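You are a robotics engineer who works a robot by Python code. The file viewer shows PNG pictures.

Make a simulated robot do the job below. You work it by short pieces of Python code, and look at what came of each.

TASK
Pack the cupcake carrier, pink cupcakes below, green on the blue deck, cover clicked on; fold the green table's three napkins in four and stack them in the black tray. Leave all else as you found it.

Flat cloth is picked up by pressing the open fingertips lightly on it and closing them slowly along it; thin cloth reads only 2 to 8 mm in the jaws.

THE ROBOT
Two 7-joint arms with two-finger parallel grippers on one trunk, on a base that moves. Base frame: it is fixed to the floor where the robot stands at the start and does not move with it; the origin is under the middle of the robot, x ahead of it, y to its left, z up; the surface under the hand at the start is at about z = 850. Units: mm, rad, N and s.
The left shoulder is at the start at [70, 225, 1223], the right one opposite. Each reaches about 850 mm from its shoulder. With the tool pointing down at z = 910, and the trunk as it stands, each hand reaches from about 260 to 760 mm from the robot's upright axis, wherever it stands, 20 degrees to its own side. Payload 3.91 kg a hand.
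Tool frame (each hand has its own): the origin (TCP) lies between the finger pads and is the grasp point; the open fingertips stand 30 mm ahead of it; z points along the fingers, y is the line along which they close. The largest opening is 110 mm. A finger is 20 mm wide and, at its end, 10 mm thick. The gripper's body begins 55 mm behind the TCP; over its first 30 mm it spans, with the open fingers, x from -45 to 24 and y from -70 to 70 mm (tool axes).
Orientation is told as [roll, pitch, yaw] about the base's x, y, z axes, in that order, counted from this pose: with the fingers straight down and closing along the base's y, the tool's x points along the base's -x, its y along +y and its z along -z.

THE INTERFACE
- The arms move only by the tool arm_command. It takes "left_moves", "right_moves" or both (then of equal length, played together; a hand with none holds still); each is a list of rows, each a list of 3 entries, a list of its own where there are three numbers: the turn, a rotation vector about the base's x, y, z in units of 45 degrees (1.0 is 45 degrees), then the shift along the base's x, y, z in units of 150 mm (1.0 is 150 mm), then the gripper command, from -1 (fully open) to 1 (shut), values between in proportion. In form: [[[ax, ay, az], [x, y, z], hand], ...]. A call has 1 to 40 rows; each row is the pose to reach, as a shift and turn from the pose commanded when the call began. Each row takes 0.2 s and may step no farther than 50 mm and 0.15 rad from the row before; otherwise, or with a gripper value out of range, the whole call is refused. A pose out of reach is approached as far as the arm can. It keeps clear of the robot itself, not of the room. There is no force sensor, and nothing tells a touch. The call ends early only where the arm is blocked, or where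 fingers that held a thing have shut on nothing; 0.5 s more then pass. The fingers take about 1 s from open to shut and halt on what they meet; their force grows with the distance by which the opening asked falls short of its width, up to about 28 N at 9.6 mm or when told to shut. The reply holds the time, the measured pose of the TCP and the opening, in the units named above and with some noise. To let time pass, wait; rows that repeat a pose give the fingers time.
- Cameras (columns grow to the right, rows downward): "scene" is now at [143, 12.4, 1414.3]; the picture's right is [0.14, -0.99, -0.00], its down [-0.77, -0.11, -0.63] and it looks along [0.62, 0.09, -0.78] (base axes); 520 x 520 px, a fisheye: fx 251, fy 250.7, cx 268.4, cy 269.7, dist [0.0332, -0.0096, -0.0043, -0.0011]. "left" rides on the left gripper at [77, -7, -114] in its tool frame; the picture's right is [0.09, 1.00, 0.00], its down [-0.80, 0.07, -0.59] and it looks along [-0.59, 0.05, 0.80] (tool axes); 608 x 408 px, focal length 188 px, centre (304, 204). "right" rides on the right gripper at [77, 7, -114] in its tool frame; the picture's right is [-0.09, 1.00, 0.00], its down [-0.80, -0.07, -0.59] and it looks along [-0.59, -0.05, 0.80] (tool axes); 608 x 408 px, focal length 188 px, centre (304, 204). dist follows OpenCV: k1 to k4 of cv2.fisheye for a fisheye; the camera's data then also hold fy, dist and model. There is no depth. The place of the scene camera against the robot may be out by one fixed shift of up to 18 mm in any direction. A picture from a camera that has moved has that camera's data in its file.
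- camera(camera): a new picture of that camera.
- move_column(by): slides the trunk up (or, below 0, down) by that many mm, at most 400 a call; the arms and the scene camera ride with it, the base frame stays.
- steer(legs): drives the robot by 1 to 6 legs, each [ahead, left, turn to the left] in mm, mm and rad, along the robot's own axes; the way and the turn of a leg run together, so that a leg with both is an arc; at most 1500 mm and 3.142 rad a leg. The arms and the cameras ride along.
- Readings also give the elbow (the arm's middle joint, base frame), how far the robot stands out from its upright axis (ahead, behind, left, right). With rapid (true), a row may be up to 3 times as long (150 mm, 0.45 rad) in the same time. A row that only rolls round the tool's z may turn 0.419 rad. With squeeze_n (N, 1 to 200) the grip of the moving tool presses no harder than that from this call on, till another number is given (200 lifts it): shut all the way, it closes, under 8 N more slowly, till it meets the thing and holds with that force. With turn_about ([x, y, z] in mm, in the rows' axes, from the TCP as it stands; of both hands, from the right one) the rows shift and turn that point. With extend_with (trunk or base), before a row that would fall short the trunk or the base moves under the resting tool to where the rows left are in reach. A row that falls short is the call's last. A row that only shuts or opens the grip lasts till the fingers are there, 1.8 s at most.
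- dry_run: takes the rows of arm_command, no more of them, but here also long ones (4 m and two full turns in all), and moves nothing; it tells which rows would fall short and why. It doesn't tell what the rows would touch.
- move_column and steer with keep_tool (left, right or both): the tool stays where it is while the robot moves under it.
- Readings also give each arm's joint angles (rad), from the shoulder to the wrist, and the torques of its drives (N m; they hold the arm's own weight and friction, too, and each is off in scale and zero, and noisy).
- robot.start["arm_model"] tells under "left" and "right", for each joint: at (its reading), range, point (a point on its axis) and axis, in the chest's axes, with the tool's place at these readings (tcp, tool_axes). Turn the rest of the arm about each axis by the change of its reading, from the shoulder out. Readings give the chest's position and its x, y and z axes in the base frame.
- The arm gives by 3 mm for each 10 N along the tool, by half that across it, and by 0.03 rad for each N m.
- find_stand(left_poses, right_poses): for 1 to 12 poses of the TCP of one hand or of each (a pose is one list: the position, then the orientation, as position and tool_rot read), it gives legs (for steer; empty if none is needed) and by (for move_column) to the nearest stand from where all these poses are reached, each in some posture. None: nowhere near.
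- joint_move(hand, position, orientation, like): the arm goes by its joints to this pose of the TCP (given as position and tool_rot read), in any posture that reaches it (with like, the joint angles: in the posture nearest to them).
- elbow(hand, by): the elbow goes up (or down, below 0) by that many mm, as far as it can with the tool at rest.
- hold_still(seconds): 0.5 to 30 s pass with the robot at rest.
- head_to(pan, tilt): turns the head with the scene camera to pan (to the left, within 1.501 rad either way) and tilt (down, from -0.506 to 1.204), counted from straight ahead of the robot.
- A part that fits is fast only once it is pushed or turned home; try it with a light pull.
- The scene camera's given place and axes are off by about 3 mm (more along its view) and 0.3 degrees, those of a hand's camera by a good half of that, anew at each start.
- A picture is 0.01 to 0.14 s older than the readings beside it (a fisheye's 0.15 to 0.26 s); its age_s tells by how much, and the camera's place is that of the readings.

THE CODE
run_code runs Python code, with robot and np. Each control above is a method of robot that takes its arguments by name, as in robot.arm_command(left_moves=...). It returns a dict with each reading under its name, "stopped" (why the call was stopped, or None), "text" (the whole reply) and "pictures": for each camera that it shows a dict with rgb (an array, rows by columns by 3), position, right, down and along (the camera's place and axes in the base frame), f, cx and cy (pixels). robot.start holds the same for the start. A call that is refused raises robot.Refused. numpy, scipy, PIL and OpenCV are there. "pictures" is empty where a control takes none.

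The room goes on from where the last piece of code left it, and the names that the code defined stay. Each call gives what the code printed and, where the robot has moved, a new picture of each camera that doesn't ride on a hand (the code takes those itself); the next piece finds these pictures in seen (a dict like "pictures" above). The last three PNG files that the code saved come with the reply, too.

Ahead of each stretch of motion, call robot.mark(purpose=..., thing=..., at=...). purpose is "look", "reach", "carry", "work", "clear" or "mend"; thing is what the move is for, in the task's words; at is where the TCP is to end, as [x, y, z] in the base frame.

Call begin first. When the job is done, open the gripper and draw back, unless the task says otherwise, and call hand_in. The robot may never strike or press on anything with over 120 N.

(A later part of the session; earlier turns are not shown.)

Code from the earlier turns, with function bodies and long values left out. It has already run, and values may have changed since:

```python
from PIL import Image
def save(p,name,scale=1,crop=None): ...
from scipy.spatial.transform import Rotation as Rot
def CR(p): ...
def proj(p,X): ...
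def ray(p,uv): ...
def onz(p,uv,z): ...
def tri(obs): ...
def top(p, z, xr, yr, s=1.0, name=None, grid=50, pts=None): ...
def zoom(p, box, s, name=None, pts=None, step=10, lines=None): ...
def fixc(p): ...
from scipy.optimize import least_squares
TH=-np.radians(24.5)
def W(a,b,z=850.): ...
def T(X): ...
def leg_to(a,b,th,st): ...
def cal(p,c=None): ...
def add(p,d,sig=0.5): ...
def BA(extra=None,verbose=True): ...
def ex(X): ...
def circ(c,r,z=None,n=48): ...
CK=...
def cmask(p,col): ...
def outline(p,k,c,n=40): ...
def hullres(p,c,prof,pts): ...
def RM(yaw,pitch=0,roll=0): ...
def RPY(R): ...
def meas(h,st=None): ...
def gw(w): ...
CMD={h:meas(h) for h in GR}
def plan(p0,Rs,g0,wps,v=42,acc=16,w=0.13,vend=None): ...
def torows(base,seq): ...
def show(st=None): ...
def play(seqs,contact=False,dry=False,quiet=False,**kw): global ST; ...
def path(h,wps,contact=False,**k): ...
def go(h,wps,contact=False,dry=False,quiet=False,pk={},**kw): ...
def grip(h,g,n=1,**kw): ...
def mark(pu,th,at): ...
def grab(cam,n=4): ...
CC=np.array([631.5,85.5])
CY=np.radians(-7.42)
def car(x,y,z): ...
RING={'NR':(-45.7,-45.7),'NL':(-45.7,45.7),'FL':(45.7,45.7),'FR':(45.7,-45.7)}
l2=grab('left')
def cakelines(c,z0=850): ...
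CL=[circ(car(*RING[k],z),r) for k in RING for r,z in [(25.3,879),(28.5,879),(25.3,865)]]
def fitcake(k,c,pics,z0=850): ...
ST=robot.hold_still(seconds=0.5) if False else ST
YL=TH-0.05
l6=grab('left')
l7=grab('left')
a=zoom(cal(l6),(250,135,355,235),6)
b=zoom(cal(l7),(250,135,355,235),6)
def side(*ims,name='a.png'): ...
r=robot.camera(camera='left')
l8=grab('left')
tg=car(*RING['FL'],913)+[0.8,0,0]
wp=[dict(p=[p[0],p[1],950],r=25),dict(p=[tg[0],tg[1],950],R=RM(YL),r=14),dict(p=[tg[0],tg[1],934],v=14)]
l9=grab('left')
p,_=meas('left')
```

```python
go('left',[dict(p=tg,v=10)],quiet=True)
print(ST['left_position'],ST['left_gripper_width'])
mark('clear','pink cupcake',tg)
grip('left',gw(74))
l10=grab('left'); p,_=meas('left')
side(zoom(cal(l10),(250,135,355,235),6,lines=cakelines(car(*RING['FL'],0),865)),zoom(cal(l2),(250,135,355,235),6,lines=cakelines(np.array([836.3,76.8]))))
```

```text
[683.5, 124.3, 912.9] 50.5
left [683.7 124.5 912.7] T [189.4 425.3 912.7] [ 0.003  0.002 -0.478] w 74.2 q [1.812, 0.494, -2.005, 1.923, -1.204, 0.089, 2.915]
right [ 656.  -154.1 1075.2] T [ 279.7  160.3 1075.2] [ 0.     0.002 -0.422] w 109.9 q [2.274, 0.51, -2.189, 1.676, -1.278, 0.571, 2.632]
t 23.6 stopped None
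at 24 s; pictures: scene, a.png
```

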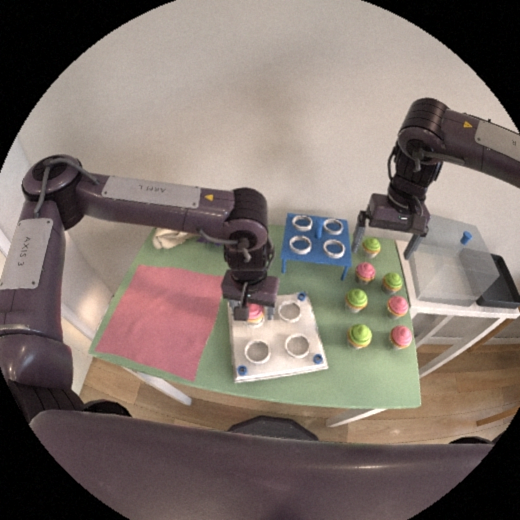

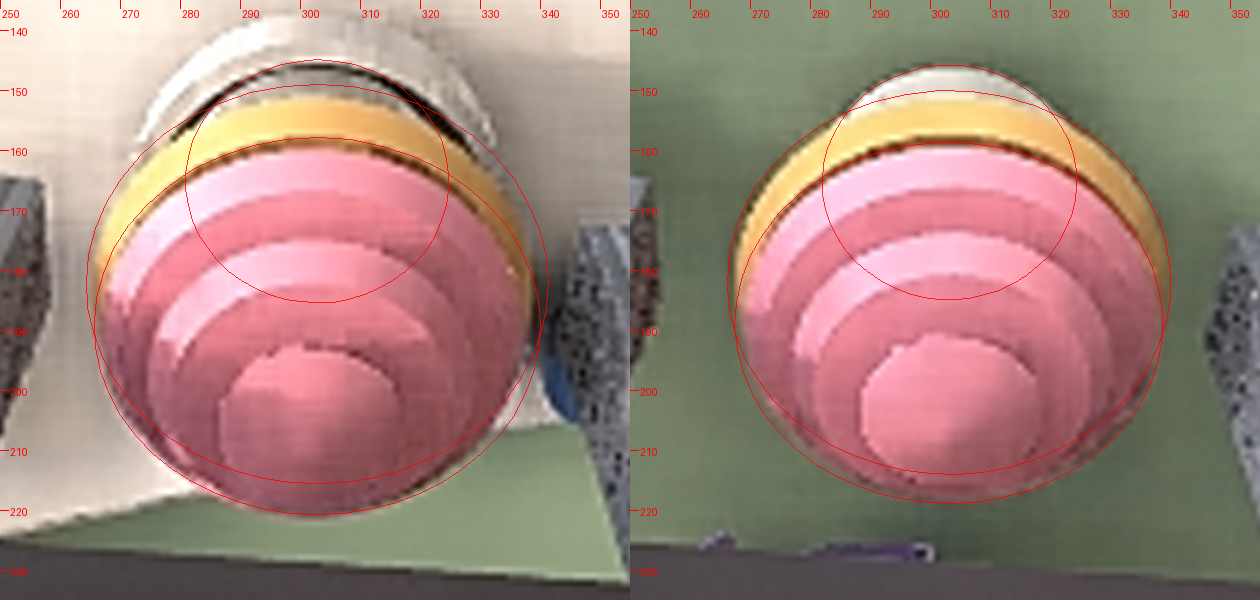

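```python
DC=np.array([849.4,-106.0]); DY=np.radians(-24.3)
def clear(c,yaw,others,w=74,deck=True):
    ex=np.array([np.cos(yaw),np.sin(yaw)]); ey=np.array([-ex[1],ex[0]])
    pts=np.array([np.array(c[:2])+x*ex+s*y*ey for s in(-1,1) for x in np.linspace(-10,10,5) for y in (w/2,w/2+15)])
    m=min([np.linalg.norm(pts-np.array(o[:2]),axis=1).min()-29.5 for o in others]+[999])
    if deck:
        d=(pts-DC)@np.array([[np.cos(DY),-np.sin(DY)],[np.sin(DY),np.cos(DY)]])
        m=min(m,np.linalg.norm(np.maximum(abs(d)-95,0),axis=1).min())
    return round(float(m),1)
for k,rest in [('p1',['g1','p2','g2']),('p2',['g1','g2','g3','p3']),('p3',['g2','g3','g4'])]:
    print(k,[(d,clear(CK[k],TH+np.radians(d),[CK[j] for j in rest])) for d in range(-15,110,10)])
YR=CY
c=CK['p1']
pl,_=meas('left')
wl=[dict(p=[pl[0],pl[1],1000],r=40),dict(p=W(250,640,1060),R=RM(TH-0.1),g=gw(74))]
wr=[dict(p=[*c,995],R=RM(YR),g=gw(74),r=35),dict(p=[*c,898],v=25)]
tg=car(*RING['NL'],913)
go('right',wr+[dict(p=[*c,990]),dict(p=[tg[0],tg[1],990]),dict(p=tg)],dry=True)
play({'left':path('left',wl),'right':path('right',wr)},dry=True)
```

```text
p1 [(-15, 27.2), (-5, 26.5), (5, 27.3), (15, 26.4), (25, 28.3), (35, 31.2), (45, 22.4), (55, 14.7), (65, 8.8), (75, 6.1), (85, 6.8), (95, 6.3), (105, 6.7)]
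p2 [(-15, 32.7), (-5, 33.6), (5, 32.7), (15, 33.6), (25, 33.4), (35, 26.9), (45, 18.6), (55, 9.8), (65, 2.1), (75, -3.2), (85, -4.4), (95, -3.5), (105, -4.5)]
p3 [(-15, 0.0), (-5, -0.5), (5, 0.0), (15, 0.0), (25, 0.0), (35, 3.1), (45, 12.3), (55, 18.0), (65, 17.9), (75, 18.3), (85, 17.7), (95, 20.3), (105, 25.8)]
25 rows; right hand would fall short: row 20, 21, 22, 23, 24, 25 (row 20: joint 5, 7 at its end (1 is at the shoulder); short by 27.0 mm and 0.0 rad; the last pose is in reach with the trunk moved by -50.0 mm; with extend_with the robot looks for a place from which the rows are in reach)
12 rows; every row is in reach
at 24 s; pictures: scene
```

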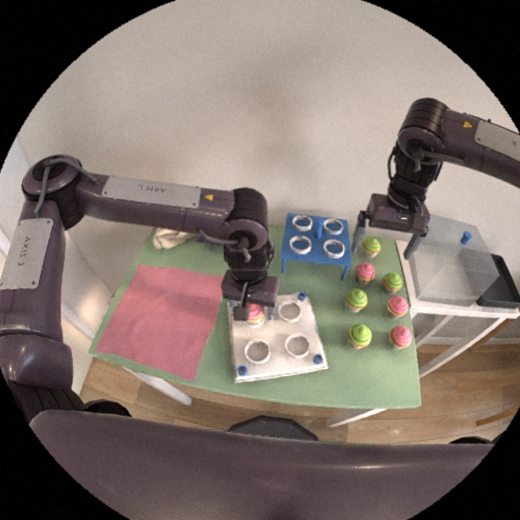

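```python
YP=CY+np.pi/4
wr=[dict(p=[*c,995],R=RM(TH+0.52),g=gw(74),r=35),dict(p=[*c,898],v=25)]
r=go('right',wr+[dict(p=[*c,985]),dict(p=[tg[0],tg[1],985],R=RM(YP)),dict(p=tg)],dry=True)
if 'every row' in r['text']:
    mark('reach','pink cupcake',[*c,898])
    play({'left':path('left',wl),'right':path('right',wr)},squeeze_n=8)
    r2=grab('right'); p,_=meas('right')
    print(fitcake('p',c,[r2]))
    zoom(cal(r2),(200,110,420,240),5,'a.png',lines=cakelines(p),step=20)
```

```text
27 rows; right hand would fall short: row 26, 27 (row 26: the arm would meet the other arm; short by 16.0 mm and 0.0 rad; the last pose is in reach with the trunk moved by -50.0 mm; with extend_with the robot looks for a place from which the rows are in reach)
at 24 s; pictures: scene
```

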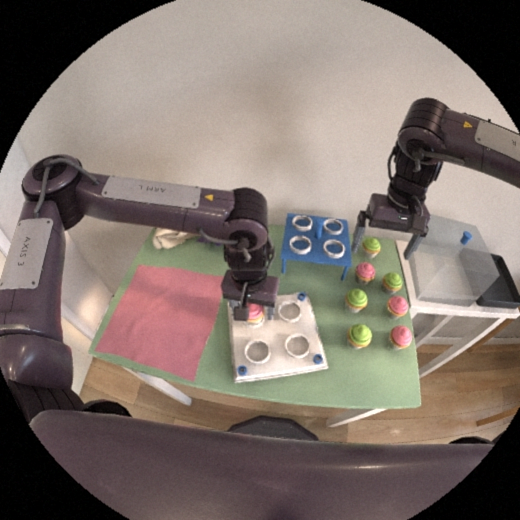

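```python
mark('reach','pink cupcake',[*c,898])
play({'left':path('left',wl),'right':path('right',wr)},squeeze_n=8)
r2=grab('right'); p,_=meas('right')
print(fitcake('p',c,[r2]))
grip('right',gw(50))
r3=grab('right')
side(zoom(cal(r2),(240,125,370,240),5,lines=cakelines(p),step=20),zoom(cal(r3),(240,125,370,240),5,lines=cakelines(p),step=20))
go('right',[dict(p=[*c,985]),dict(p=[tg[0],tg[1],985],R=RM(YP)),dict(p=tg)],dry=True)
```

```text
left [ 827.7  295.5 1059.8] T [ 249.5  640.6 1059.8] [-0.002 -0.007 -0.531] w 74.2 q [2.335, 0.897, -2.274, 1.759, -1.412, 0.422, 2.194]
right [ 513.4 -199.7  898.2] T [168.8  59.7 898.2] [0.002 0.003 0.093] w 78.2 q [1.939, 1.038, -2.225, 2.068, -1.192, 0.005, 2.028]
t 26.7 stopped None
(array([ 513.29164436, -199.9769848 ]), 0.6014990488662009)
left [ 827.9  295.2 1059.9] T [ 249.8  640.5 1059.9] [-0.002 -0.007 -0.531] w 74.2 q [2.334, 0.895, -2.274, 1.758, -1.412, 0.422, 2.194]
right [ 513.2 -200.4  898.1] T [169.   59.  898.1] [-0.002 -0.003  0.092] w 52.8 q [1.939, 1.047, -2.225, 2.073, -1.189, -0.003, 2.025]
t 29.0 stopped None
17 rows; every row is in reach
at 29 s; pictures: scene, a.png
```

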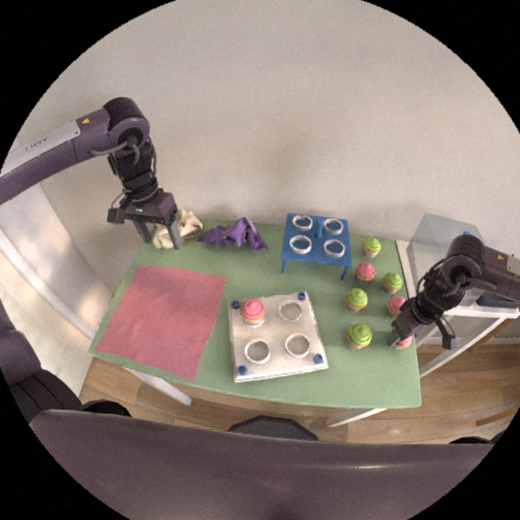

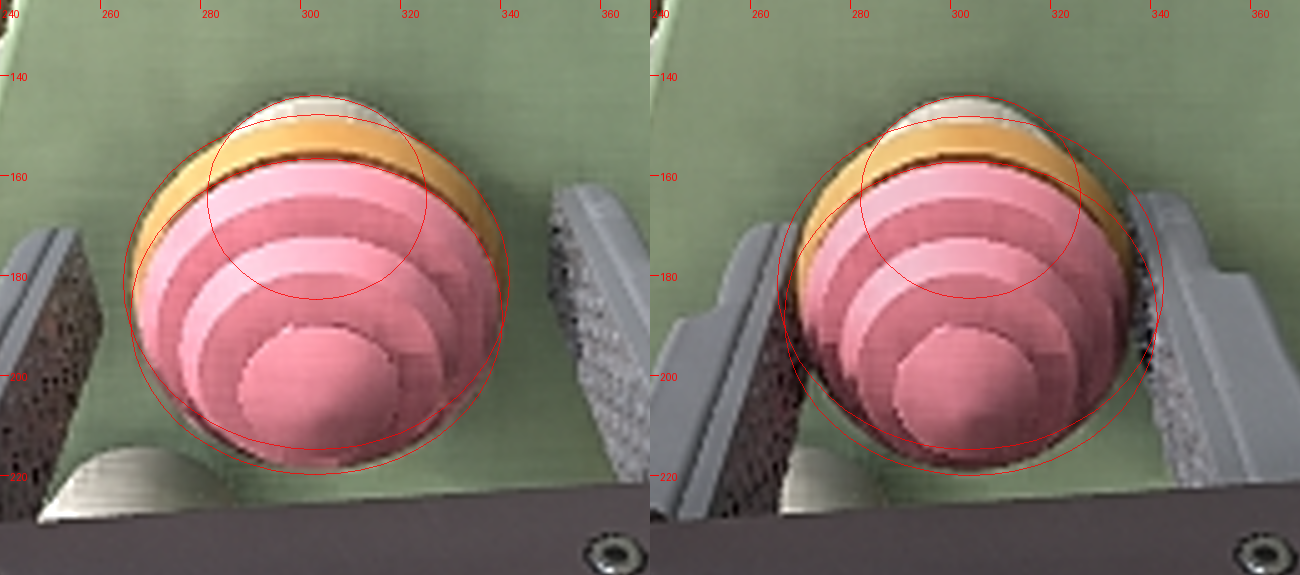

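```python
def inhand(a,b):
    # shift of the cupcake's picture between two hand pictures (px)
    def cen(p):
        m=np.maximum(cmask(p,'p'),0)[140:222,262:345] if a.get('col','p')=='p' else cmask(p,'g')[140:222,262:345]
        ys,xs=np.mgrid[:m.shape[0],:m.shape[1]]
        return np.array([(m*xs).sum()/m.sum(),(m*ys).sum()/m.sum(),m.sum()/100])
    return (cen(b)-cen(a)).round(2)
p,_=meas('right'); tg=car(*RING['NL'],913)+[0.5,0,0]
mark('carry','pink cupcake',tg)
go('right',[dict(p=p+[0,0,14],v=9)],quiet=True); print(ST['right_gripper_width'])
r4=grab('right'); d=inhand(r3,r4); print(d)
if abs(d[1])<1.0:
    go('right',[dict(p=[p[0],p[1],992],r=35),dict(p=[tg[0],tg[1],992],R=RM(YP),r=35),dict(p=[tg[0],tg[1],934],v=22)],pk=dict(v=38,acc=12))
r6=grab('right'); p,_=meas('right'); print(inhand(r3,r6))
zoom(cal(r6),(150,20,450,240),4,'a.png',lines=cakelines(p,p[2]-48)+CL,step=20)
```

```text
51.2
[-0.23  0.6  -0.87]
left [ 828.4  296.3 1059.7] T [ 249.8  641.7 1059.7] [-0.004 -0.007 -0.531] w 74.2 q [2.334, 0.895, -2.274, 1.759, -1.41, 0.421, 2.199]
right [593.5 136.7 934.9] T [102.2 399.  934.9] [0.004 0.007 0.653] w 51.2 q [1.888, -0.033, -1.908, 1.862, -1.152, 0.209, 2.382]
t 35.3 stopped None
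[-0.48 -3.13  6.16]
at 35 s; pictures: scene, a.png
```

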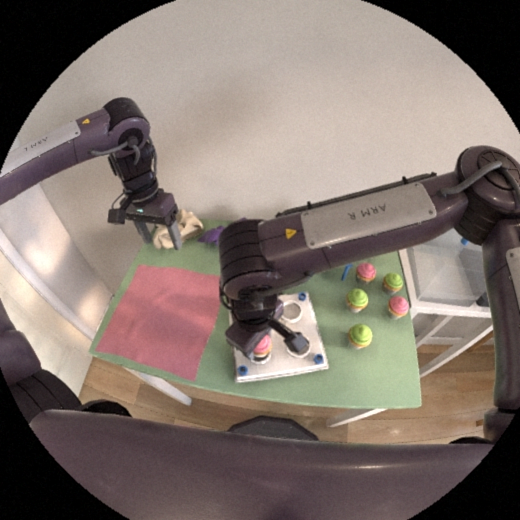

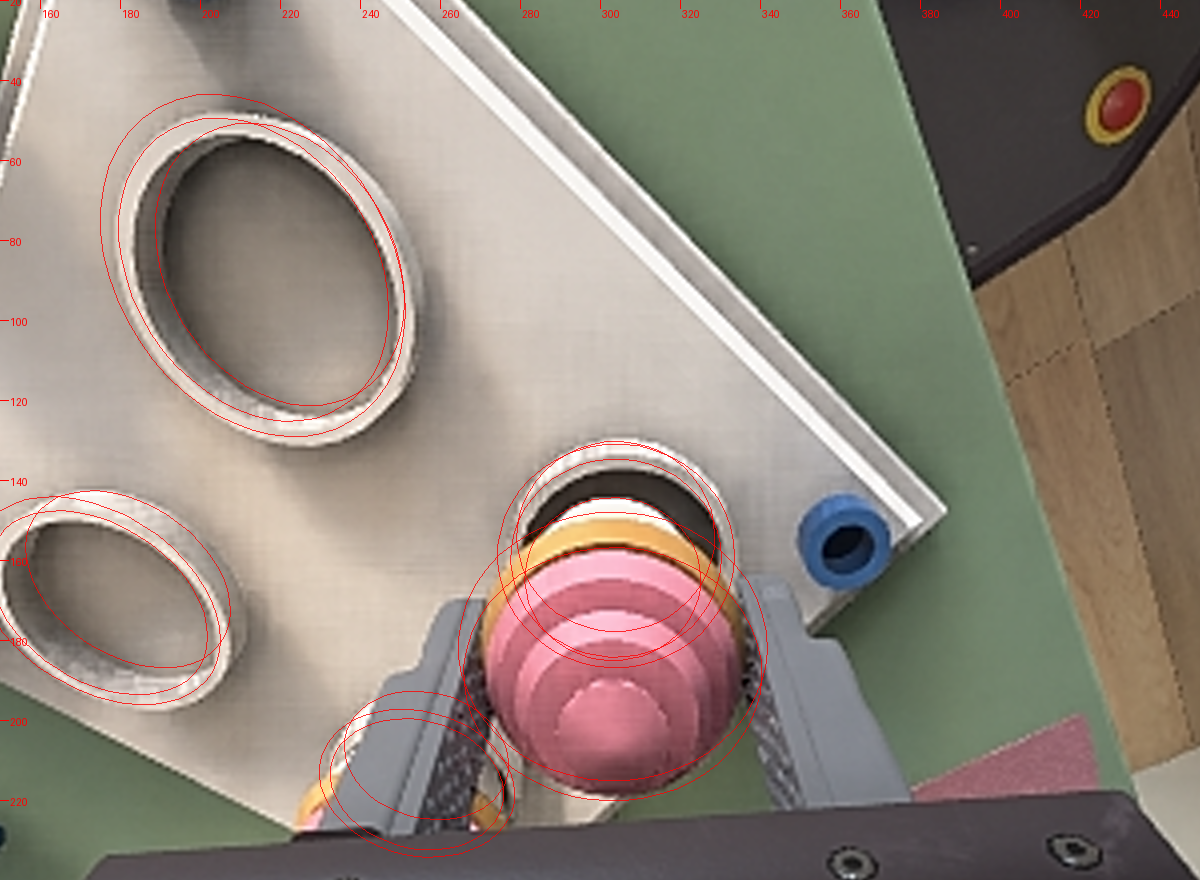

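```python
def hv(yaw,f,l): return np.array([f*np.cos(yaw)-l*np.sin(yaw),f*np.sin(yaw)+l*np.cos(yaw),0])
p,_=meas('right'); tg=np.array([p[0],p[1],913])+hv(YP,1.4,1.0); ROFF=tg-car(*RING['NL'],913); print(ROFF)
go('right',[dict(p=tg,v=10)],quiet=True)
mark('clear','pink cupcake',tg+[0,0,70])
grip('right',gw(74),squeeze_n=12,quiet=True)
r7=grab('right',2)
c=CK['p2']
wr=[dict(p=[tg[0],tg[1],990],r=30),dict(p=[*c,990],R=RM(TH+0.45),r=30),dict(p=[*c,898],v=25)]
r=go('right',wr,dry=True)
mark('reach','pink cupcake',[*c,898])
go('right',wr)
r2=grab('right',2); p,_=meas('right'); print(fitcake('p',c,[r2]))
side(zoom(cal(r7),(240,125,370,240),5,step=20),zoom(cal(r2),(240,125,370,240),5,lines=cakelines(p),step=20))
```

```text
[1.91517196 1.62722595 0.        ]
19 rows; every row is in reach
left [ 828.   295.4 1060. ] T [ 249.8  640.7 1060. ] [-0.002 -0.007 -0.531] w 74.2 q [2.335, 0.897, -2.274, 1.759, -1.412, 0.421, 2.196]
right [ 593.5 -240.3  898.2] T [258.6  56.  898.2] [ 0.005 -0.005  0.024] w 73.9 q [1.892, 0.84, -2.215, 1.721, -1.134, 0.152, 1.974]
t 41.8 stopped None
(array([ 592.99893554, -239.12250936]), 0.7122087474691162)
at 42 s; pictures: scene, a.png
```

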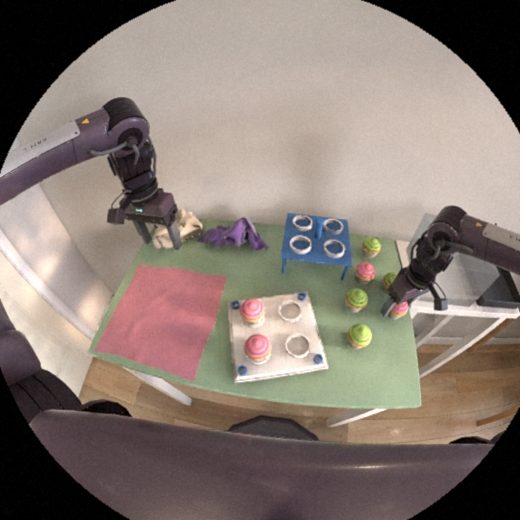

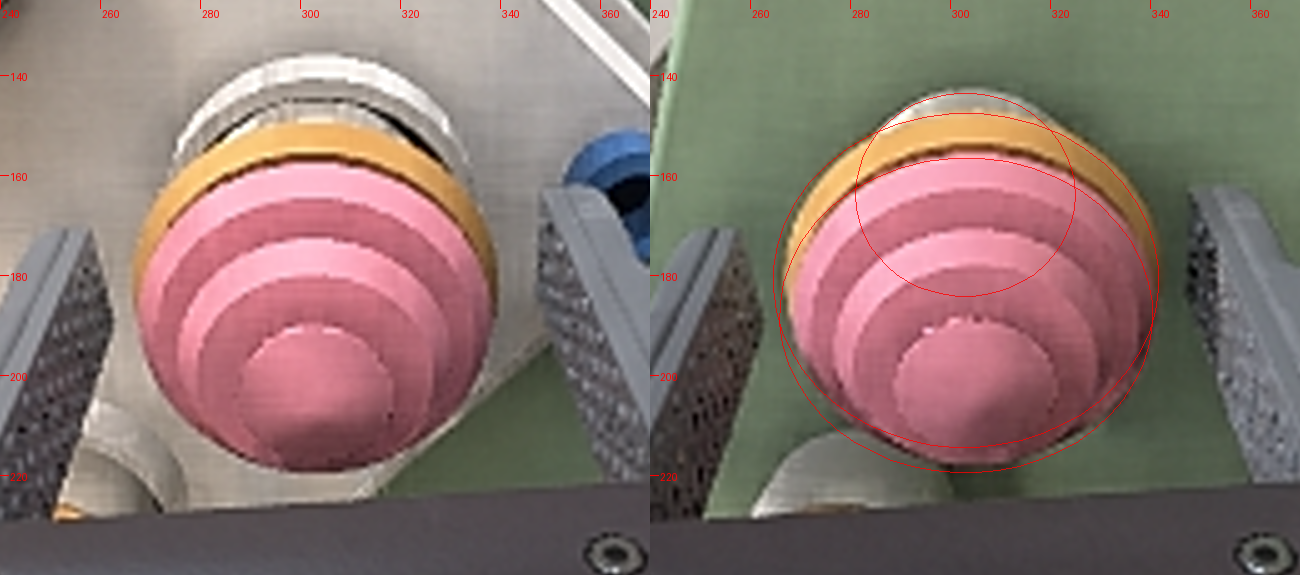

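```python
def softclose(h,w=50.5):
    play({h:[(CMD[h][0],CMD[h][1],gw(x)) for x in (62,55,w,w)]},contact=True,quiet=True); print('width',ST[h+'_gripper_width'])
softclose('right')
r3=grab('right',2)
p,_=meas('right'); tg=car(*RING['NR'],913)+[1.5,1.0,0]
wp=[dict(p=[p[0],p[1],988],r=35),dict(p=[tg[0],tg[1],988],R=RM(YP),r=35),dict(p=[tg[0],tg[1],934],v=22)]
r=go('right',wp,dry=True)
if 50<ST['right_gripper_width']<53.5 and 'every row' in r['text']:
    mark('carry','pink cupcake',tg)
    go('right',wp,pk=dict(v=38,acc=12))
r6=grab('right',2); p,_=meas('right')
zoom(cal(r6),(150,20,450,240),4,'a.png',lines=cakelines(p,p[2]-48)+CL,step=20)
```

```text
width 52.1
16 rows; every row is in reach
left [ 828.3  296.2 1059.8] T [ 249.7  641.5 1059.8] [-0.004 -0.007 -0.531] w 74.2 q [2.334, 0.897, -2.274, 1.759, -1.412, 0.421, 2.196]
right [581.7  47.8 934. ] T [128.4 313.2 934. ] [ 0.002 -0.007  0.658] w 52.1 q [1.878, 0.267, -1.948, 2.025, -1.175, 0.134, 2.222]
t 48.4 stopped None
at 48 s; pictures: scene, a.png
```

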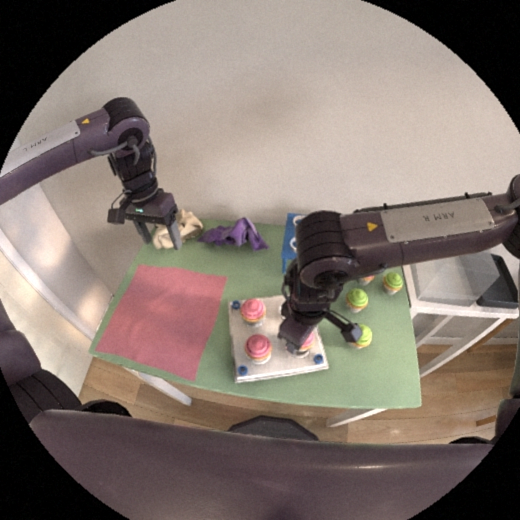

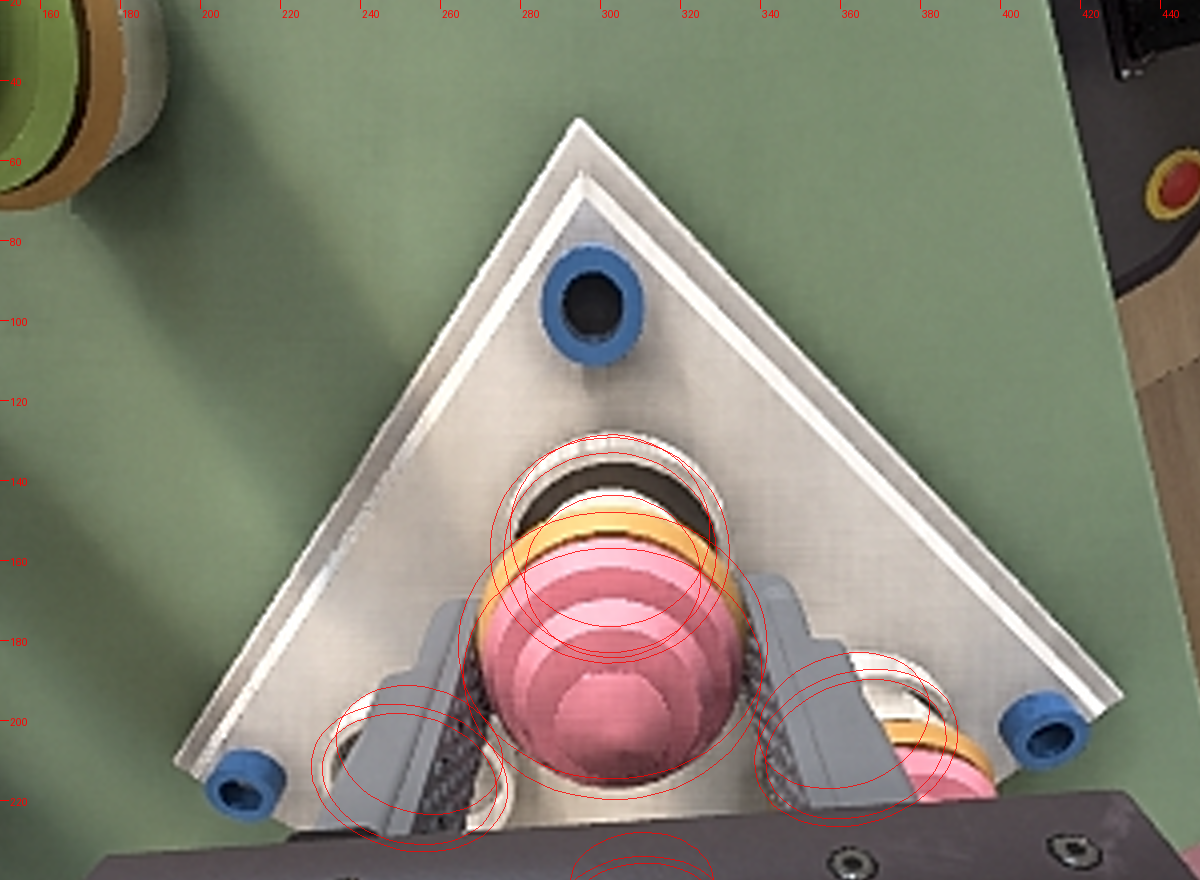

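```python
rA=r6
go('right',[dict(p=tg+hv(YP,0.6,0),v=10)],quiet=True)
mark('clear','pink cupcake',tg+[0,0,70])
grip('right',gw(74),quiet=True)
r7=grab('right',2)
c=CK['p3']
wr=[dict(p=[tg[0],tg[1],995],r=30),dict(p=[*c,1003],R=RM(YP+0.05),r=25),dict(p=[*c,898],v=25)]
r=go('right',wr,dry=True)
if 'every row' in r['text']:
    mark('reach','pink cupcake',[*c,898])
    go('right',wr)
r2=grab('right',2); p,_=meas('right'); print(fitcake('p',c,[r2]))
side(zoom(cal(r7),(240,125,370,240),4,step=20),zoom(cal(r2),(200,60,420,240),3.5,lines=cakelines(p),step=20))
```

```text
17 rows; every row is in reach
left [ 828.1  296.  1059.9] T [ 249.6  641.3 1059.9] [-0.002 -0.007 -0.531] w 74.2 q [2.337, 0.899, -2.274, 1.763, -1.414, 0.421, 2.196]
right [ 720.2 -207.2  897.2] T [360.1 138.6 897.2] [-0.007  0.003  0.703] w 73.9 q [1.782, 0.394, -2.194, 1.223, -1.115, 0.353, 1.297]
t 54.0 stopped None
(array([ 720.25407163, -205.73268784]), 0.8130650359230789)
at 54 s; pictures: scene, a.png
```

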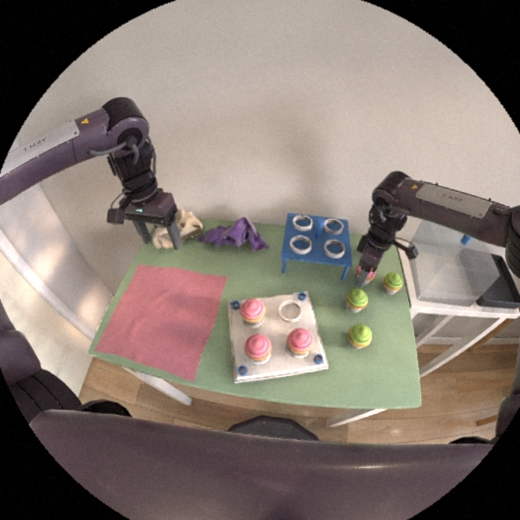

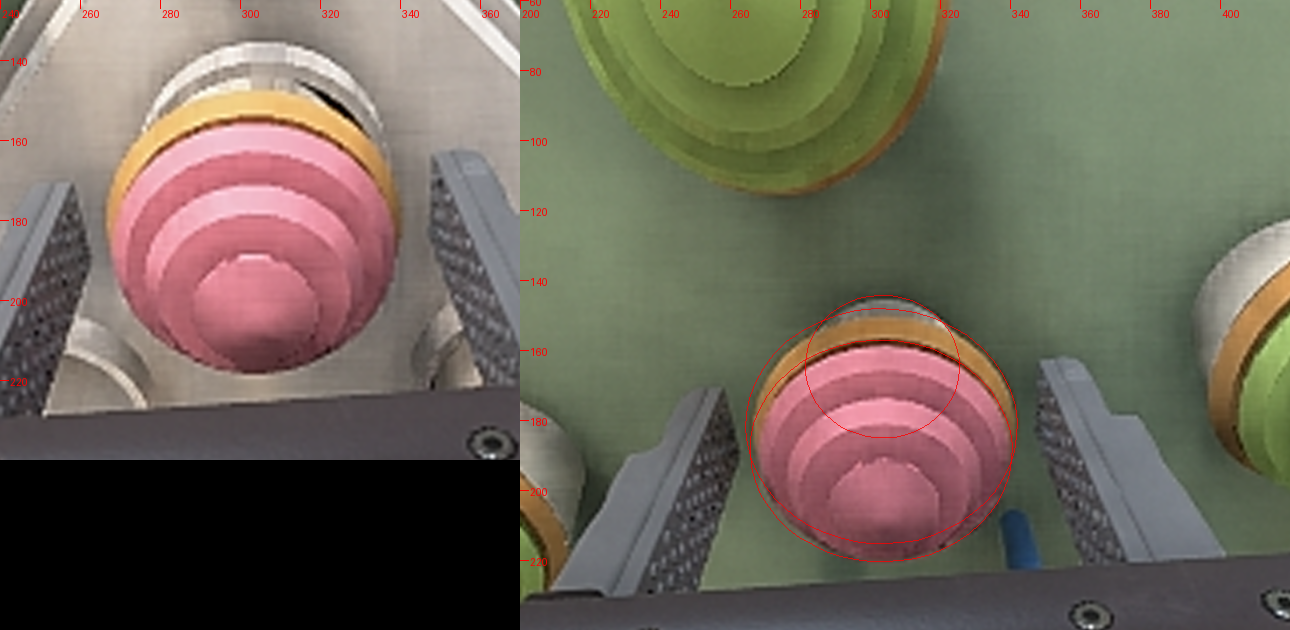

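```python
softclose('right',50)
p,_=meas('right'); tg=car(*RING['FR'],912.3)+[1.0,0.3,0]
wp=[dict(p=[p[0],p[1],1000],r=22),dict(p=[tg[0],tg[1],996],R=RM(YP),r=35),dict(p=[tg[0],tg[1],934],v=22)]
r=go('right',wp,dry=True)
if 50<ST['right_gripper_width']<53.5 and 'every row' in r['text']:
    mark('carry','pink cupcake',tg)
    go('right',wp,pk=dict(v=38,acc=12))
rB=grab('right',4); p,_=meas('right')
zoom(cal(rB),(100,0,450,240),3.6,'a.png',lines=cakelines(p,p[2]-47.2)+CL,step=20)
```

```text
width 51.8
15 rows; every row is in reach
left [ 828.3  296.3 1059.7] T [ 249.7  641.6 1059.7] [-0.004 -0.007 -0.531] w 74.2 q [2.335, 0.897, -2.274, 1.761, -1.412, 0.421, 2.197]
right [671.9  34.9 934.1] T [215.8 338.9 934.1] [-0.002 -0.003  0.658] w 50.8 q [1.861, 0.148, -1.986, 1.66, -1.171, 0.246, 1.995]
t 59.9 stopped None
at 60 s; pictures: scene, a.png
```

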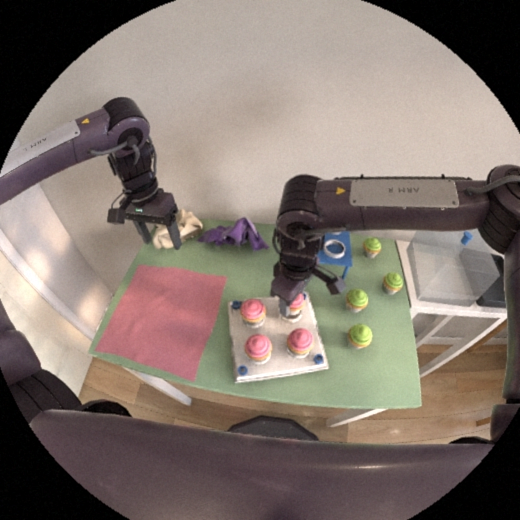

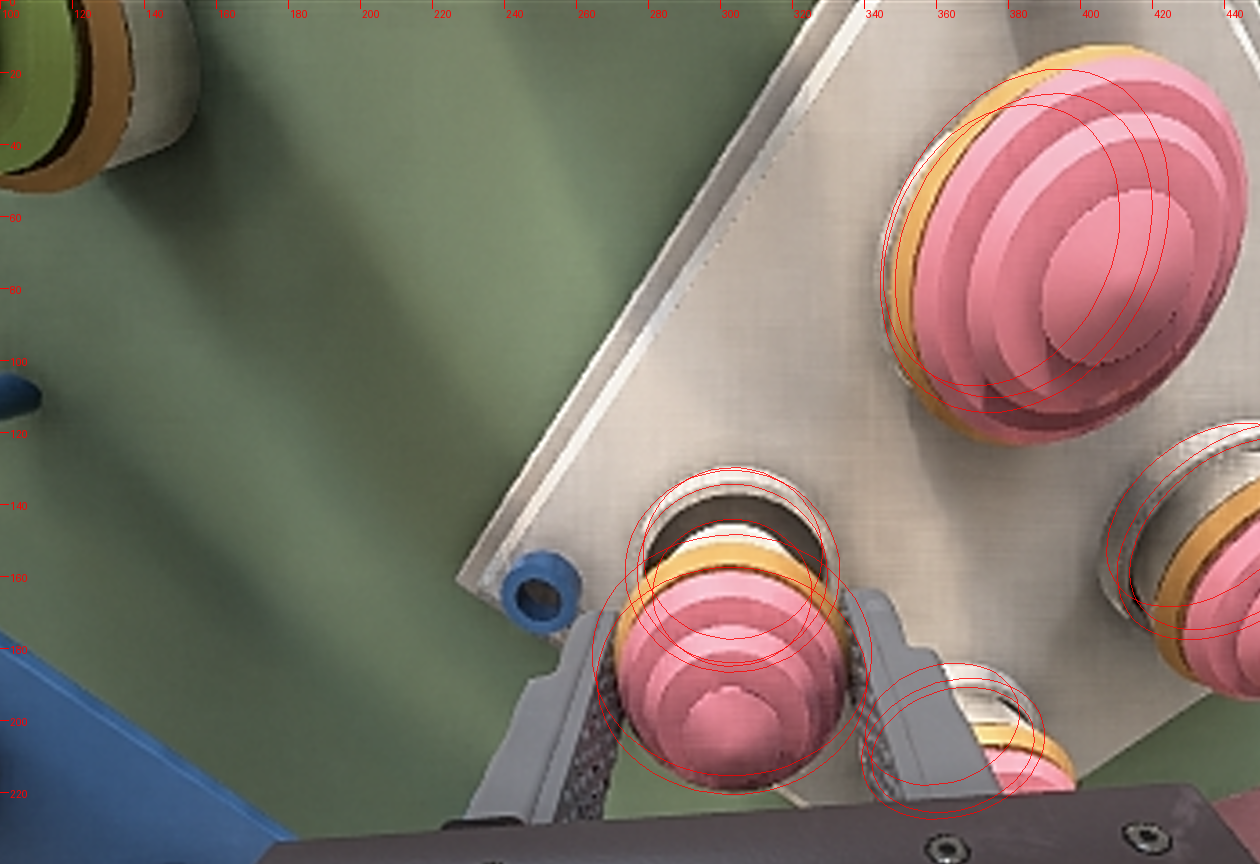

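```python
go('right',[dict(p=tg+hv(YP,0.3,0),v=10)],quiet=True)
mark('clear','pink cupcake',tg+[0,0,70])
grip('right',gw(74),quiet=True)
r7=grab('right',2)
YD=DY+np.pi/4
wr=[dict(p=[tg[0],tg[1],1000],r=30),dict(p=[DC[0]-60,DC[1]+40,1040],g=gw(60),r=50),dict(p=[*DC,1030],R=RM(YD),g=gw(50))]
r=go('right',wr+[dict(p=[*DC,978])],dry=True)
if 'every row' in r['text']:
    mark('reach','blue deck',[*DC,980])
    go('right',wr)
rD=grab('right',4); lD=grab('left',4); sD=grab('scene',6)
save(rD,'a.png',2); save(lD,'b.png',2)
```

```text
14 rows; right hand would fall short: row 11, 12, 13, 14 (row 11: joint 3 at its end (1 is at the shoulder); short by 14.0 mm and 0.07 rad; another posture of the arm reaches the last pose; with extend_with the robot looks for a place from which the rows are in reach)
at 62 s; pictures: scene, a.png, b.png
```

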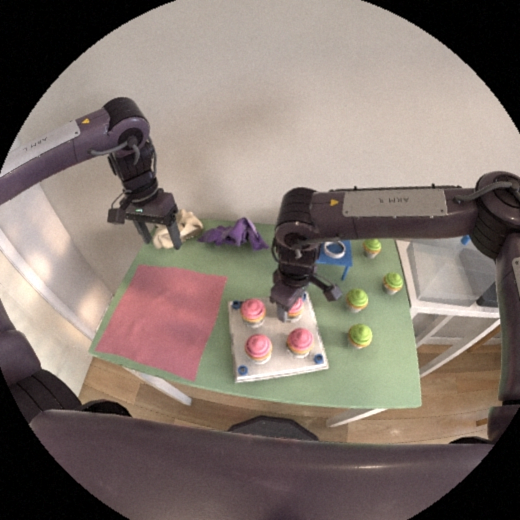

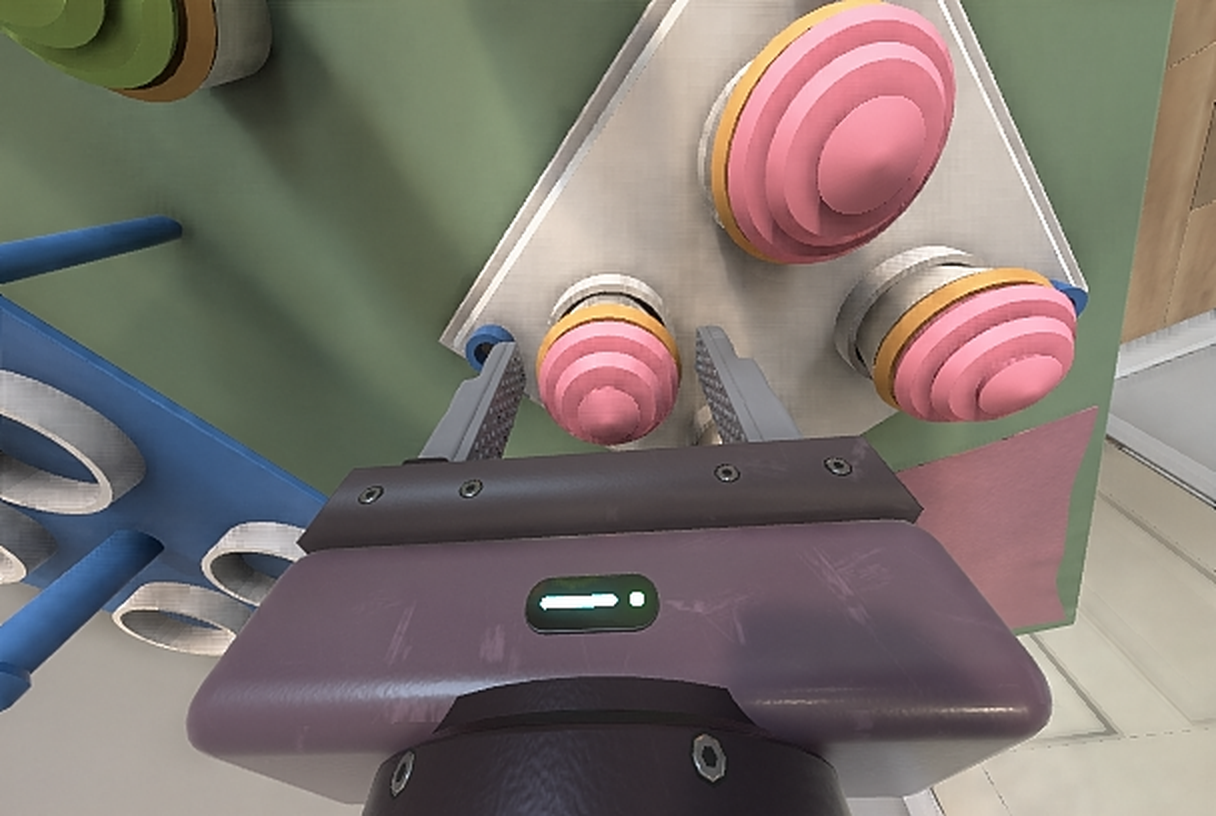

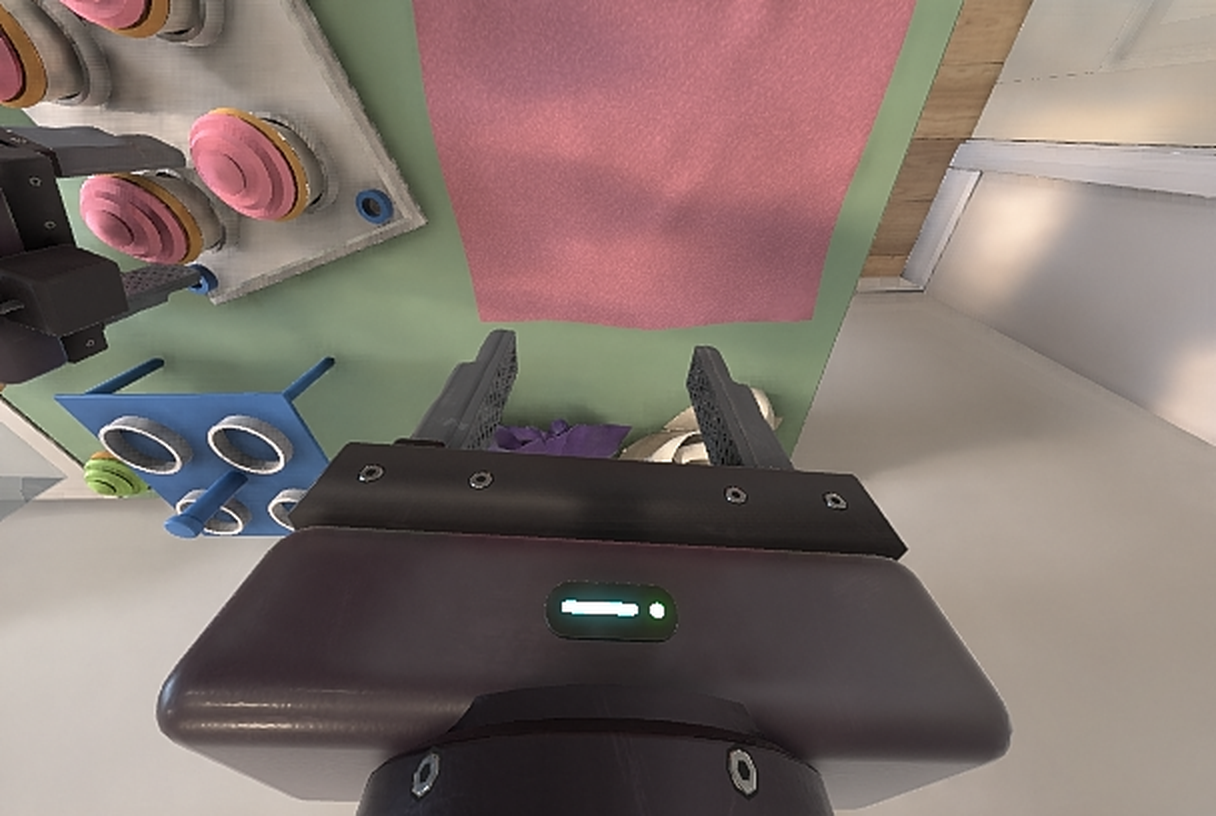

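```python
AM=robot.start['arm_model']
def fk(h,q,full=False):
    m=AM[h]; Rr=np.eye(3); t=np.zeros(3); pts=[]; axs=[]
    for i in range(7):
        a=np.array(m['axis'][i]); a=a/np.linalg.norm(a); pt=np.array(m['point'][i])
        pts.append(Rr@pt+t); axs.append(Rr@a)
        Ri=Rot.from_rotvec(a*(q[i]-m['at'][i])).as_matrix(); t=t+Rr@(pt-Ri@pt); Rr=Rr@Ri
    p=Rr@np.array(m['tcp'])+t; R=Rr@np.array(m['tool_axes']).T
    return (p,R,np.array(pts),np.array(axs)) if full else (p,R)
def chest(st=None):
    st=st or ST; return np.array(st['chest position']),np.array(st['chest axes']).T
def chest_at(a,b,z=1222.7,th=TH):
    return W(a,b,z)+hv(th,5,0),Rot.from_euler('z',th).as_matrix()
cp,cR=chest(); print(cR.round(3))
for h in ('left','right'):
    p,R=fk(h,ST[h+'_joint angles']); print(cp+cR@p,cp+cR.T@p,ST[h+'_position'])
```

```text
[[ 0.912  0.409  0.005]
 [-0.409  0.912 -0.   ]
 [-0.005 -0.002  1.   ]]
[ 824.86804853  297.6837487  1061.93348633] [ 572.36839819  686.93121194 1066.71401163] [828.7, 296.0, 1059.5]
[668.87518606  37.05120466 913.33251206] [664.39443114 397.78309174 917.48230489] [672.6, 35.1, 911.2]
at 62 s; pictures: none, as the robot has not moved
```

```python
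from scipy.optimize import minimize
def ik(h,p,R,q0=None,ch=None):
    cp,cR=ch or chest(); pc=cR.T@(np.array(p,float)-cp); Rc=cR.T@R
    rg=np.array(AM[h]['range']); q0=np.array(q0 if q0 is not None else ST[h+'_joint angles'],float)
    def f(q):
        a,b=fk(h,q); m=np.minimum(q-rg[:,0],rg[:,1]-q)
        return np.concatenate([(a-pc),Rot.from_matrix(b@Rc.T).as_rotvec()*300,np.maximum(0.35-m,0)*2,(q-q0)*0.05])
    o=least_squares(f,np.clip(q0,rg[:,0]+1e-3,rg[:,1]-1e-3),bounds=(rg[:,0],rg[:,1]),max_nfev=60)
    q=o.x; m=np.minimum(q-rg[:,0],rg[:,1]-q)
    return q.round(2),round(float(np.linalg.norm(o.fun[:6])),1),round(float(m.min()),2),int(m.argmin())+1
tests={'knob1030':([*DC,1030],RM(YD)),'knob980':([*DC,980],RM(YD)),'knob1070':([*DC,1070],RM(YD)),'g4':([*CK['g4'],898],RM(0)),'g4up':([*CK['g4'],1000],RM(0)),'cover':([645,-475,1035],RM(TH)),'coverup':([645,-475,1200],RM(TH)),
'car1200':([*CC,1200],RM(YP)),'car1040':([*CC,1040],RM(YP)),'NLdeck':(car(-46,46,1050),RM(YP))}
for nm,ch in [('now',None),('a-190',chest_at(-190,325)),('a-190,b280',chest_at(-190,280)),('a-190,b280,z+60',chest_at(-190,280,1283))]:
    print(nm)
    for k,(p,R) in tests.items(): print('  ',k,ik('right',p,R,ch=ch))
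```

```text
now
   knob1030 (array([ 1.85, -0.25, -2.57,  0.5 , -1.17,  1.05,  1.64]), 12.3, 0.0, 3)
   knob980 (array([ 1.75, -0.26, -2.57,  0.45, -1.12,  0.99,  1.66]), 9.3, 0.0, 3)
   knob1070 (array([ 1.94, -0.25, -2.57,  0.54, -1.2 ,  1.09,  1.63]), 17.1, 0.0, 3)
   g4 (array([ 1.56,  0.01, -2.57,  0.33, -1.03,  0.9 ,  1.76]), 15.3, 0.0, 3)
   g4up (array([ 1.75,  0.02, -2.57,  0.41, -1.21,  0.96,  1.65]), 16.0, 0.0, 3)
   cover (array([ 1.82,  0.42, -2.57,  0.38, -1.41,  0.9 ,  1.51]), 12.2, 0.0, 3)
   coverup (array([ 2.23,  0.51, -2.57,  0.7 , -1.47,  0.8 ,  1.59]), 59.9, 0.0, 5)
   car1200 (array([ 2.62,  0.07, -1.98,  1.68, -1.12,  1.01,  2.12]), 0.0, 0.34, 1)
   car1040 (array([ 2.2 ,  0.1 , -1.94,  1.83, -1.12,  0.53,  2.23]), 0.0, 0.35, 5)
   NLdeck (array([ 2.23,  0.03, -1.82,  1.92, -1.12,  0.54,  2.42]), 0.0, 0.35, 5)
a-190
   knob1030 (array([ 1.94, -0.15, -2.37,  0.77, -1.21,  0.86,  1.71]), 0.0, 0.2, 3)
   knob980 (array([ 1.84, -0.13, -2.31,  0.76, -1.2 ,  0.74,  1.71]), 0.0, 0.26, 3)
   knob1070 (array([ 2.03, -0.18, -2.44,  0.76, -1.21,  0.99,  1.7 ]), 0.0, 0.12, 3)
   g4 (array([ 1.62,  0.14, -2.28,  0.58, -1.19,  0.6 ,  1.68]), 0.0, 0.28, 5)
   g4up (array([ 1.85,  0.15, -2.37,  0.7 , -1.27,  0.75,  1.7 ]), 0.0, 0.19, 3)
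   cover (array([ 1.97,  0.62, -2.41,  0.76, -1.41,  0.65,  1.63]), 0.0, 0.06, 5)
   coverup (array([ 2.34,  0.59, -2.57,  0.9 , -1.47,  0.75,  1.65]), 47.8, 0.0, 5)
   car1200 (array([ 2.63,  0.12, -1.87,  1.8 , -1.12,  0.99,  2.24]), 0.0, 0.34, 1)
   car1040 (array([ 2.2 ,  0.1 , -1.87,  1.95, -1.12,  0.5 ,  2.36]), 0.0, 0.35, 5)
   NLdeck (array([ 2.22,  0.01, -1.75,  2.01, -1.12,  0.52,  2.55]), 0.0, 0.35, 5)
a-190,b280
   knob1030 (array([ 1.92, -0.31, -2.49,  0.63, -1.15,  1.01,  1.79]), 0.0, 0.07, 3)
   knob980 (array([ 1.8 , -0.3 , -2.43,  0.59, -1.17,  0.88,  1.76]), 0.0, 0.1, 2)
   knob1070 (array([ 1.99, -0.33, -2.57,  0.63, -1.14,  1.14,  1.79]), 0.1, 0.0, 3)
   g4 (array([ 1.61,  0.05, -2.29,  0.54, -1.19,  0.62,  1.75]), 0.0, 0.27, 5)
   g4up (array([ 1.84,  0.06, -2.38,  0.68, -1.26,  0.78,  1.78]), 0.0, 0.19, 3)
   cover (array([ 2.03,  0.63, -2.38,  0.95, -1.37,  0.6 ,  1.8 ]), 0.0, 0.1, 5)
   coverup (array([ 2.36,  0.53, -2.57,  0.96, -1.47,  0.8 ,  1.74]), 37.1, 0.0, 5)
   car1200 (array([ 2.61, -0.02, -1.85,  1.66, -1.12,  1.01,  2.27]), 0.0, 0.35, 5)
   car1040 (array([ 2.19, -0.04, -1.85,  1.81, -1.12,  0.53,  2.38]), 0.0, 0.35, 5)
   NLdeck (array([ 2.22, -0.14, -1.74,  1.85, -1.12,  0.55,  2.55]), 0.0, 0.26, 2)
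a-190,b280,z+60
   knob1030 (array([ 1.77, -0.3 , -2.42,  0.57, -1.17,  0.86,  1.75]), 0.0, 0.1, 2)
   knob980 (array([ 1.65, -0.32, -2.43,  0.49, -1.13,  0.8 ,  1.74]), 0.0, 0.08, 2)
   knob1070 (array([ 1.87, -0.3 , -2.46,  0.62, -1.16,  0.95,  1.77]), 0.0, 0.1, 2)
   g4 (array([ 1.45, -0.05, -2.4 ,  0.34, -1.08,  0.7 ,  1.77]), 0.0, 0.16, 3)
   g4up (array([ 1.71,  0.07, -2.31,  0.64, -1.22,  0.67,  1.78]), 0.0, 0.25, 5)
   cover (array([ 1.91,  0.67, -2.32,  0.97, -1.28,  0.51,  1.85]), 0.0, 0.19, 5)
   coverup (array([ 2.23,  0.51, -2.57,  0.89, -1.47,  0.81,  1.71]), 10.1, 0.0, 5)
   car1200 (array([ 2.45, -0.01, -1.82,  1.75, -1.12,  0.82,  2.33]), 0.0, 0.35, 5)
   car1040 (array([ 2.02, -0.07, -1.89,  1.79, -1.12,  0.37,  2.36]), 0.0, 0.33, 2)
   NLdeck (array([ 2.05, -0.18, -1.8 ,  1.84, -1.13,  0.37,  2.54]), 0.0, 0.22, 2)
at 62 s; pictures: none, as the robot has not moved
```

```python
tests['cover1080']=([645,-475,1080],RM(TH+0.3)); tests['g1']=([*CK['g1'],898],RM(0.1));tests['NLd']=(car(-46,46,990),RM(YP));tests['NRd']=(car(-46,-46,1060),RM(YP))
for nm,ch in [('a-175,b305',chest_at(-175,305)),('a-175,b305,z+40',chest_at(-175,305,1263))]:
    print(nm)
    for k,(p,R) in tests.items(): print('  ',k,ik('right',p,R,ch=ch))
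print(robot.find_stand(right_poses=[[[*map(float,p)],[*map(float,RPY(R))]] for k,(p,R) in tests.items() if k!='coverup'])['text'])
zoom(rA,(380,0,608,140),5,'a.png')
```

```text
a-175,b305
   knob1030 (array([ 1.97, -0.15, -2.32,  0.85, -1.2 ,  0.82,  1.79]), 0.0, 0.24, 3)
   knob980 (array([ 1.86, -0.13, -2.28,  0.84, -1.18,  0.71,  1.79]), 0.0, 0.27, 2)
   knob1070 (array([ 2.05, -0.18, -2.38,  0.84, -1.21,  0.94,  1.77]), 0.0, 0.18, 3)
   g4 (array([ 1.67,  0.19, -2.25,  0.78, -1.15,  0.53,  1.8 ]), 0.0, 0.31, 5)
   g4up (array([ 1.9 ,  0.19, -2.33,  0.87, -1.24,  0.69,  1.81]), 0.0, 0.23, 5)
   cover (array([ 2.06,  0.7 , -2.38,  0.98, -1.38,  0.57,  1.75]), 0.0, 0.09, 5)
   coverup (array([ 2.39,  0.6 , -2.57,  1.01, -1.47,  0.75,  1.72]), 40.9, 0.0, 5)
   car1200 (array([ 2.62,  0.08, -1.82,  1.78, -1.12,  0.99,  2.3 ]), 0.0, 0.34, 1)
   car1040 (array([ 2.19,  0.04, -1.83,  1.93, -1.12,  0.5 ,  2.42]), 0.0, 0.35, 5)
   NLdeck (array([ 2.22, -0.06, -1.71,  1.98, -1.12,  0.52,  2.6 ]), 0.0, 0.34, 2)
   cover1080 (array([ 2.13,  0.64, -2.44,  0.92, -1.46,  0.65,  1.39]), 0.0, 0.01, 5)
   g1 (array([ 1.87,  0.65, -2.14,  2.24, -1.12, -0.04,  2.55]), 0.0, 0.28, 4)
   NLd (array([ 2.06, -0.11, -1.79,  1.97, -1.13,  0.35,  2.59]), 0.0, 0.29, 2)
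   NRd (array([ 2.27,  0.24, -1.8 ,  2.18, -1.12,  0.53,  2.47]), 0.0, 0.33, 4)
a-175,b305,z+40
   knob1030 (array([ 1.89, -0.13, -2.29,  0.85, -1.18,  0.73,  1.79]), 0.0, 0.27, 2)
   knob980 (array([ 1.77, -0.13, -2.26,  0.8 , -1.16,  0.63,  1.78]), 0.0, 0.27, 2)
   knob1070 (array([ 1.97, -0.15, -2.32,  0.85, -1.2 ,  0.82,  1.79]), 0.0, 0.24, 3)
   g4 (array([ 1.57,  0.16, -2.22,  0.68, -1.13,  0.5 ,  1.77]), 0.0, 0.34, 5)
   g4up (array([ 1.82,  0.21, -2.29,  0.86, -1.2 ,  0.61,  1.82]), 0.0, 0.26, 5)
   cover (array([ 1.97,  0.73, -2.34,  1.  , -1.32,  0.51,  1.79]), 0.0, 0.15, 5)
   coverup (array([ 2.31,  0.6 , -2.57,  0.97, -1.47,  0.76,  1.7 ]), 21.6, 0.0, 5)
   car1200 (array([ 2.51,  0.08, -1.8 ,  1.85, -1.12,  0.86,  2.35]), 0.0, 0.35, 5)
   car1040 (array([ 2.09,  0.01, -1.87,  1.93, -1.12,  0.39,  2.41]), 0.0, 0.35, 5)
   NLdeck (array([ 2.11, -0.1 , -1.76,  1.97, -1.12,  0.4 ,  2.6 ]), 0.0, 0.3, 2)
   cover1080 (array([ 2.07,  0.7 , -2.39,  0.98, -1.39,  0.58,  1.45]), 0.0, 0.08, 5)
   g1 (array([ 1.73,  0.64, -2.14,  2.16, -1.1 , -0.15,  2.49]), 0.0, 0.35, 4)
   NLd (array([ 1.94, -0.14, -1.84,  1.94, -1.14,  0.23,  2.57]), 0.0, 0.26, 2)
   NRd (array([ 2.16,  0.21, -1.84,  2.18, -1.12,  0.4 ,  2.48]), 0.0, 0.33, 4)
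Traceback (most recent call last):
  File "code35", line 6, in <module>
    print(robot.find_stand(right_poses=[[[*map(float,p)],[*map(float,RPY(R))]] for k,(p,R) in tests.items() if k!='coverup'])['text'])
          ~~~~~~~~~~~~~~~~^^^^^^^^^^^^^^^^^^^^^^^^^^^^^^^^^^^^^^^^^^^^^^^^^^^^^^^^^^^^^^^^^^^^^^^^^^^^^^^^^^^^^^^^^^^^^^^^^^^
Refused: right_poses must be a list of 1 to 12 entries
at 62 s; pictures: none, as the robot has not moved
```

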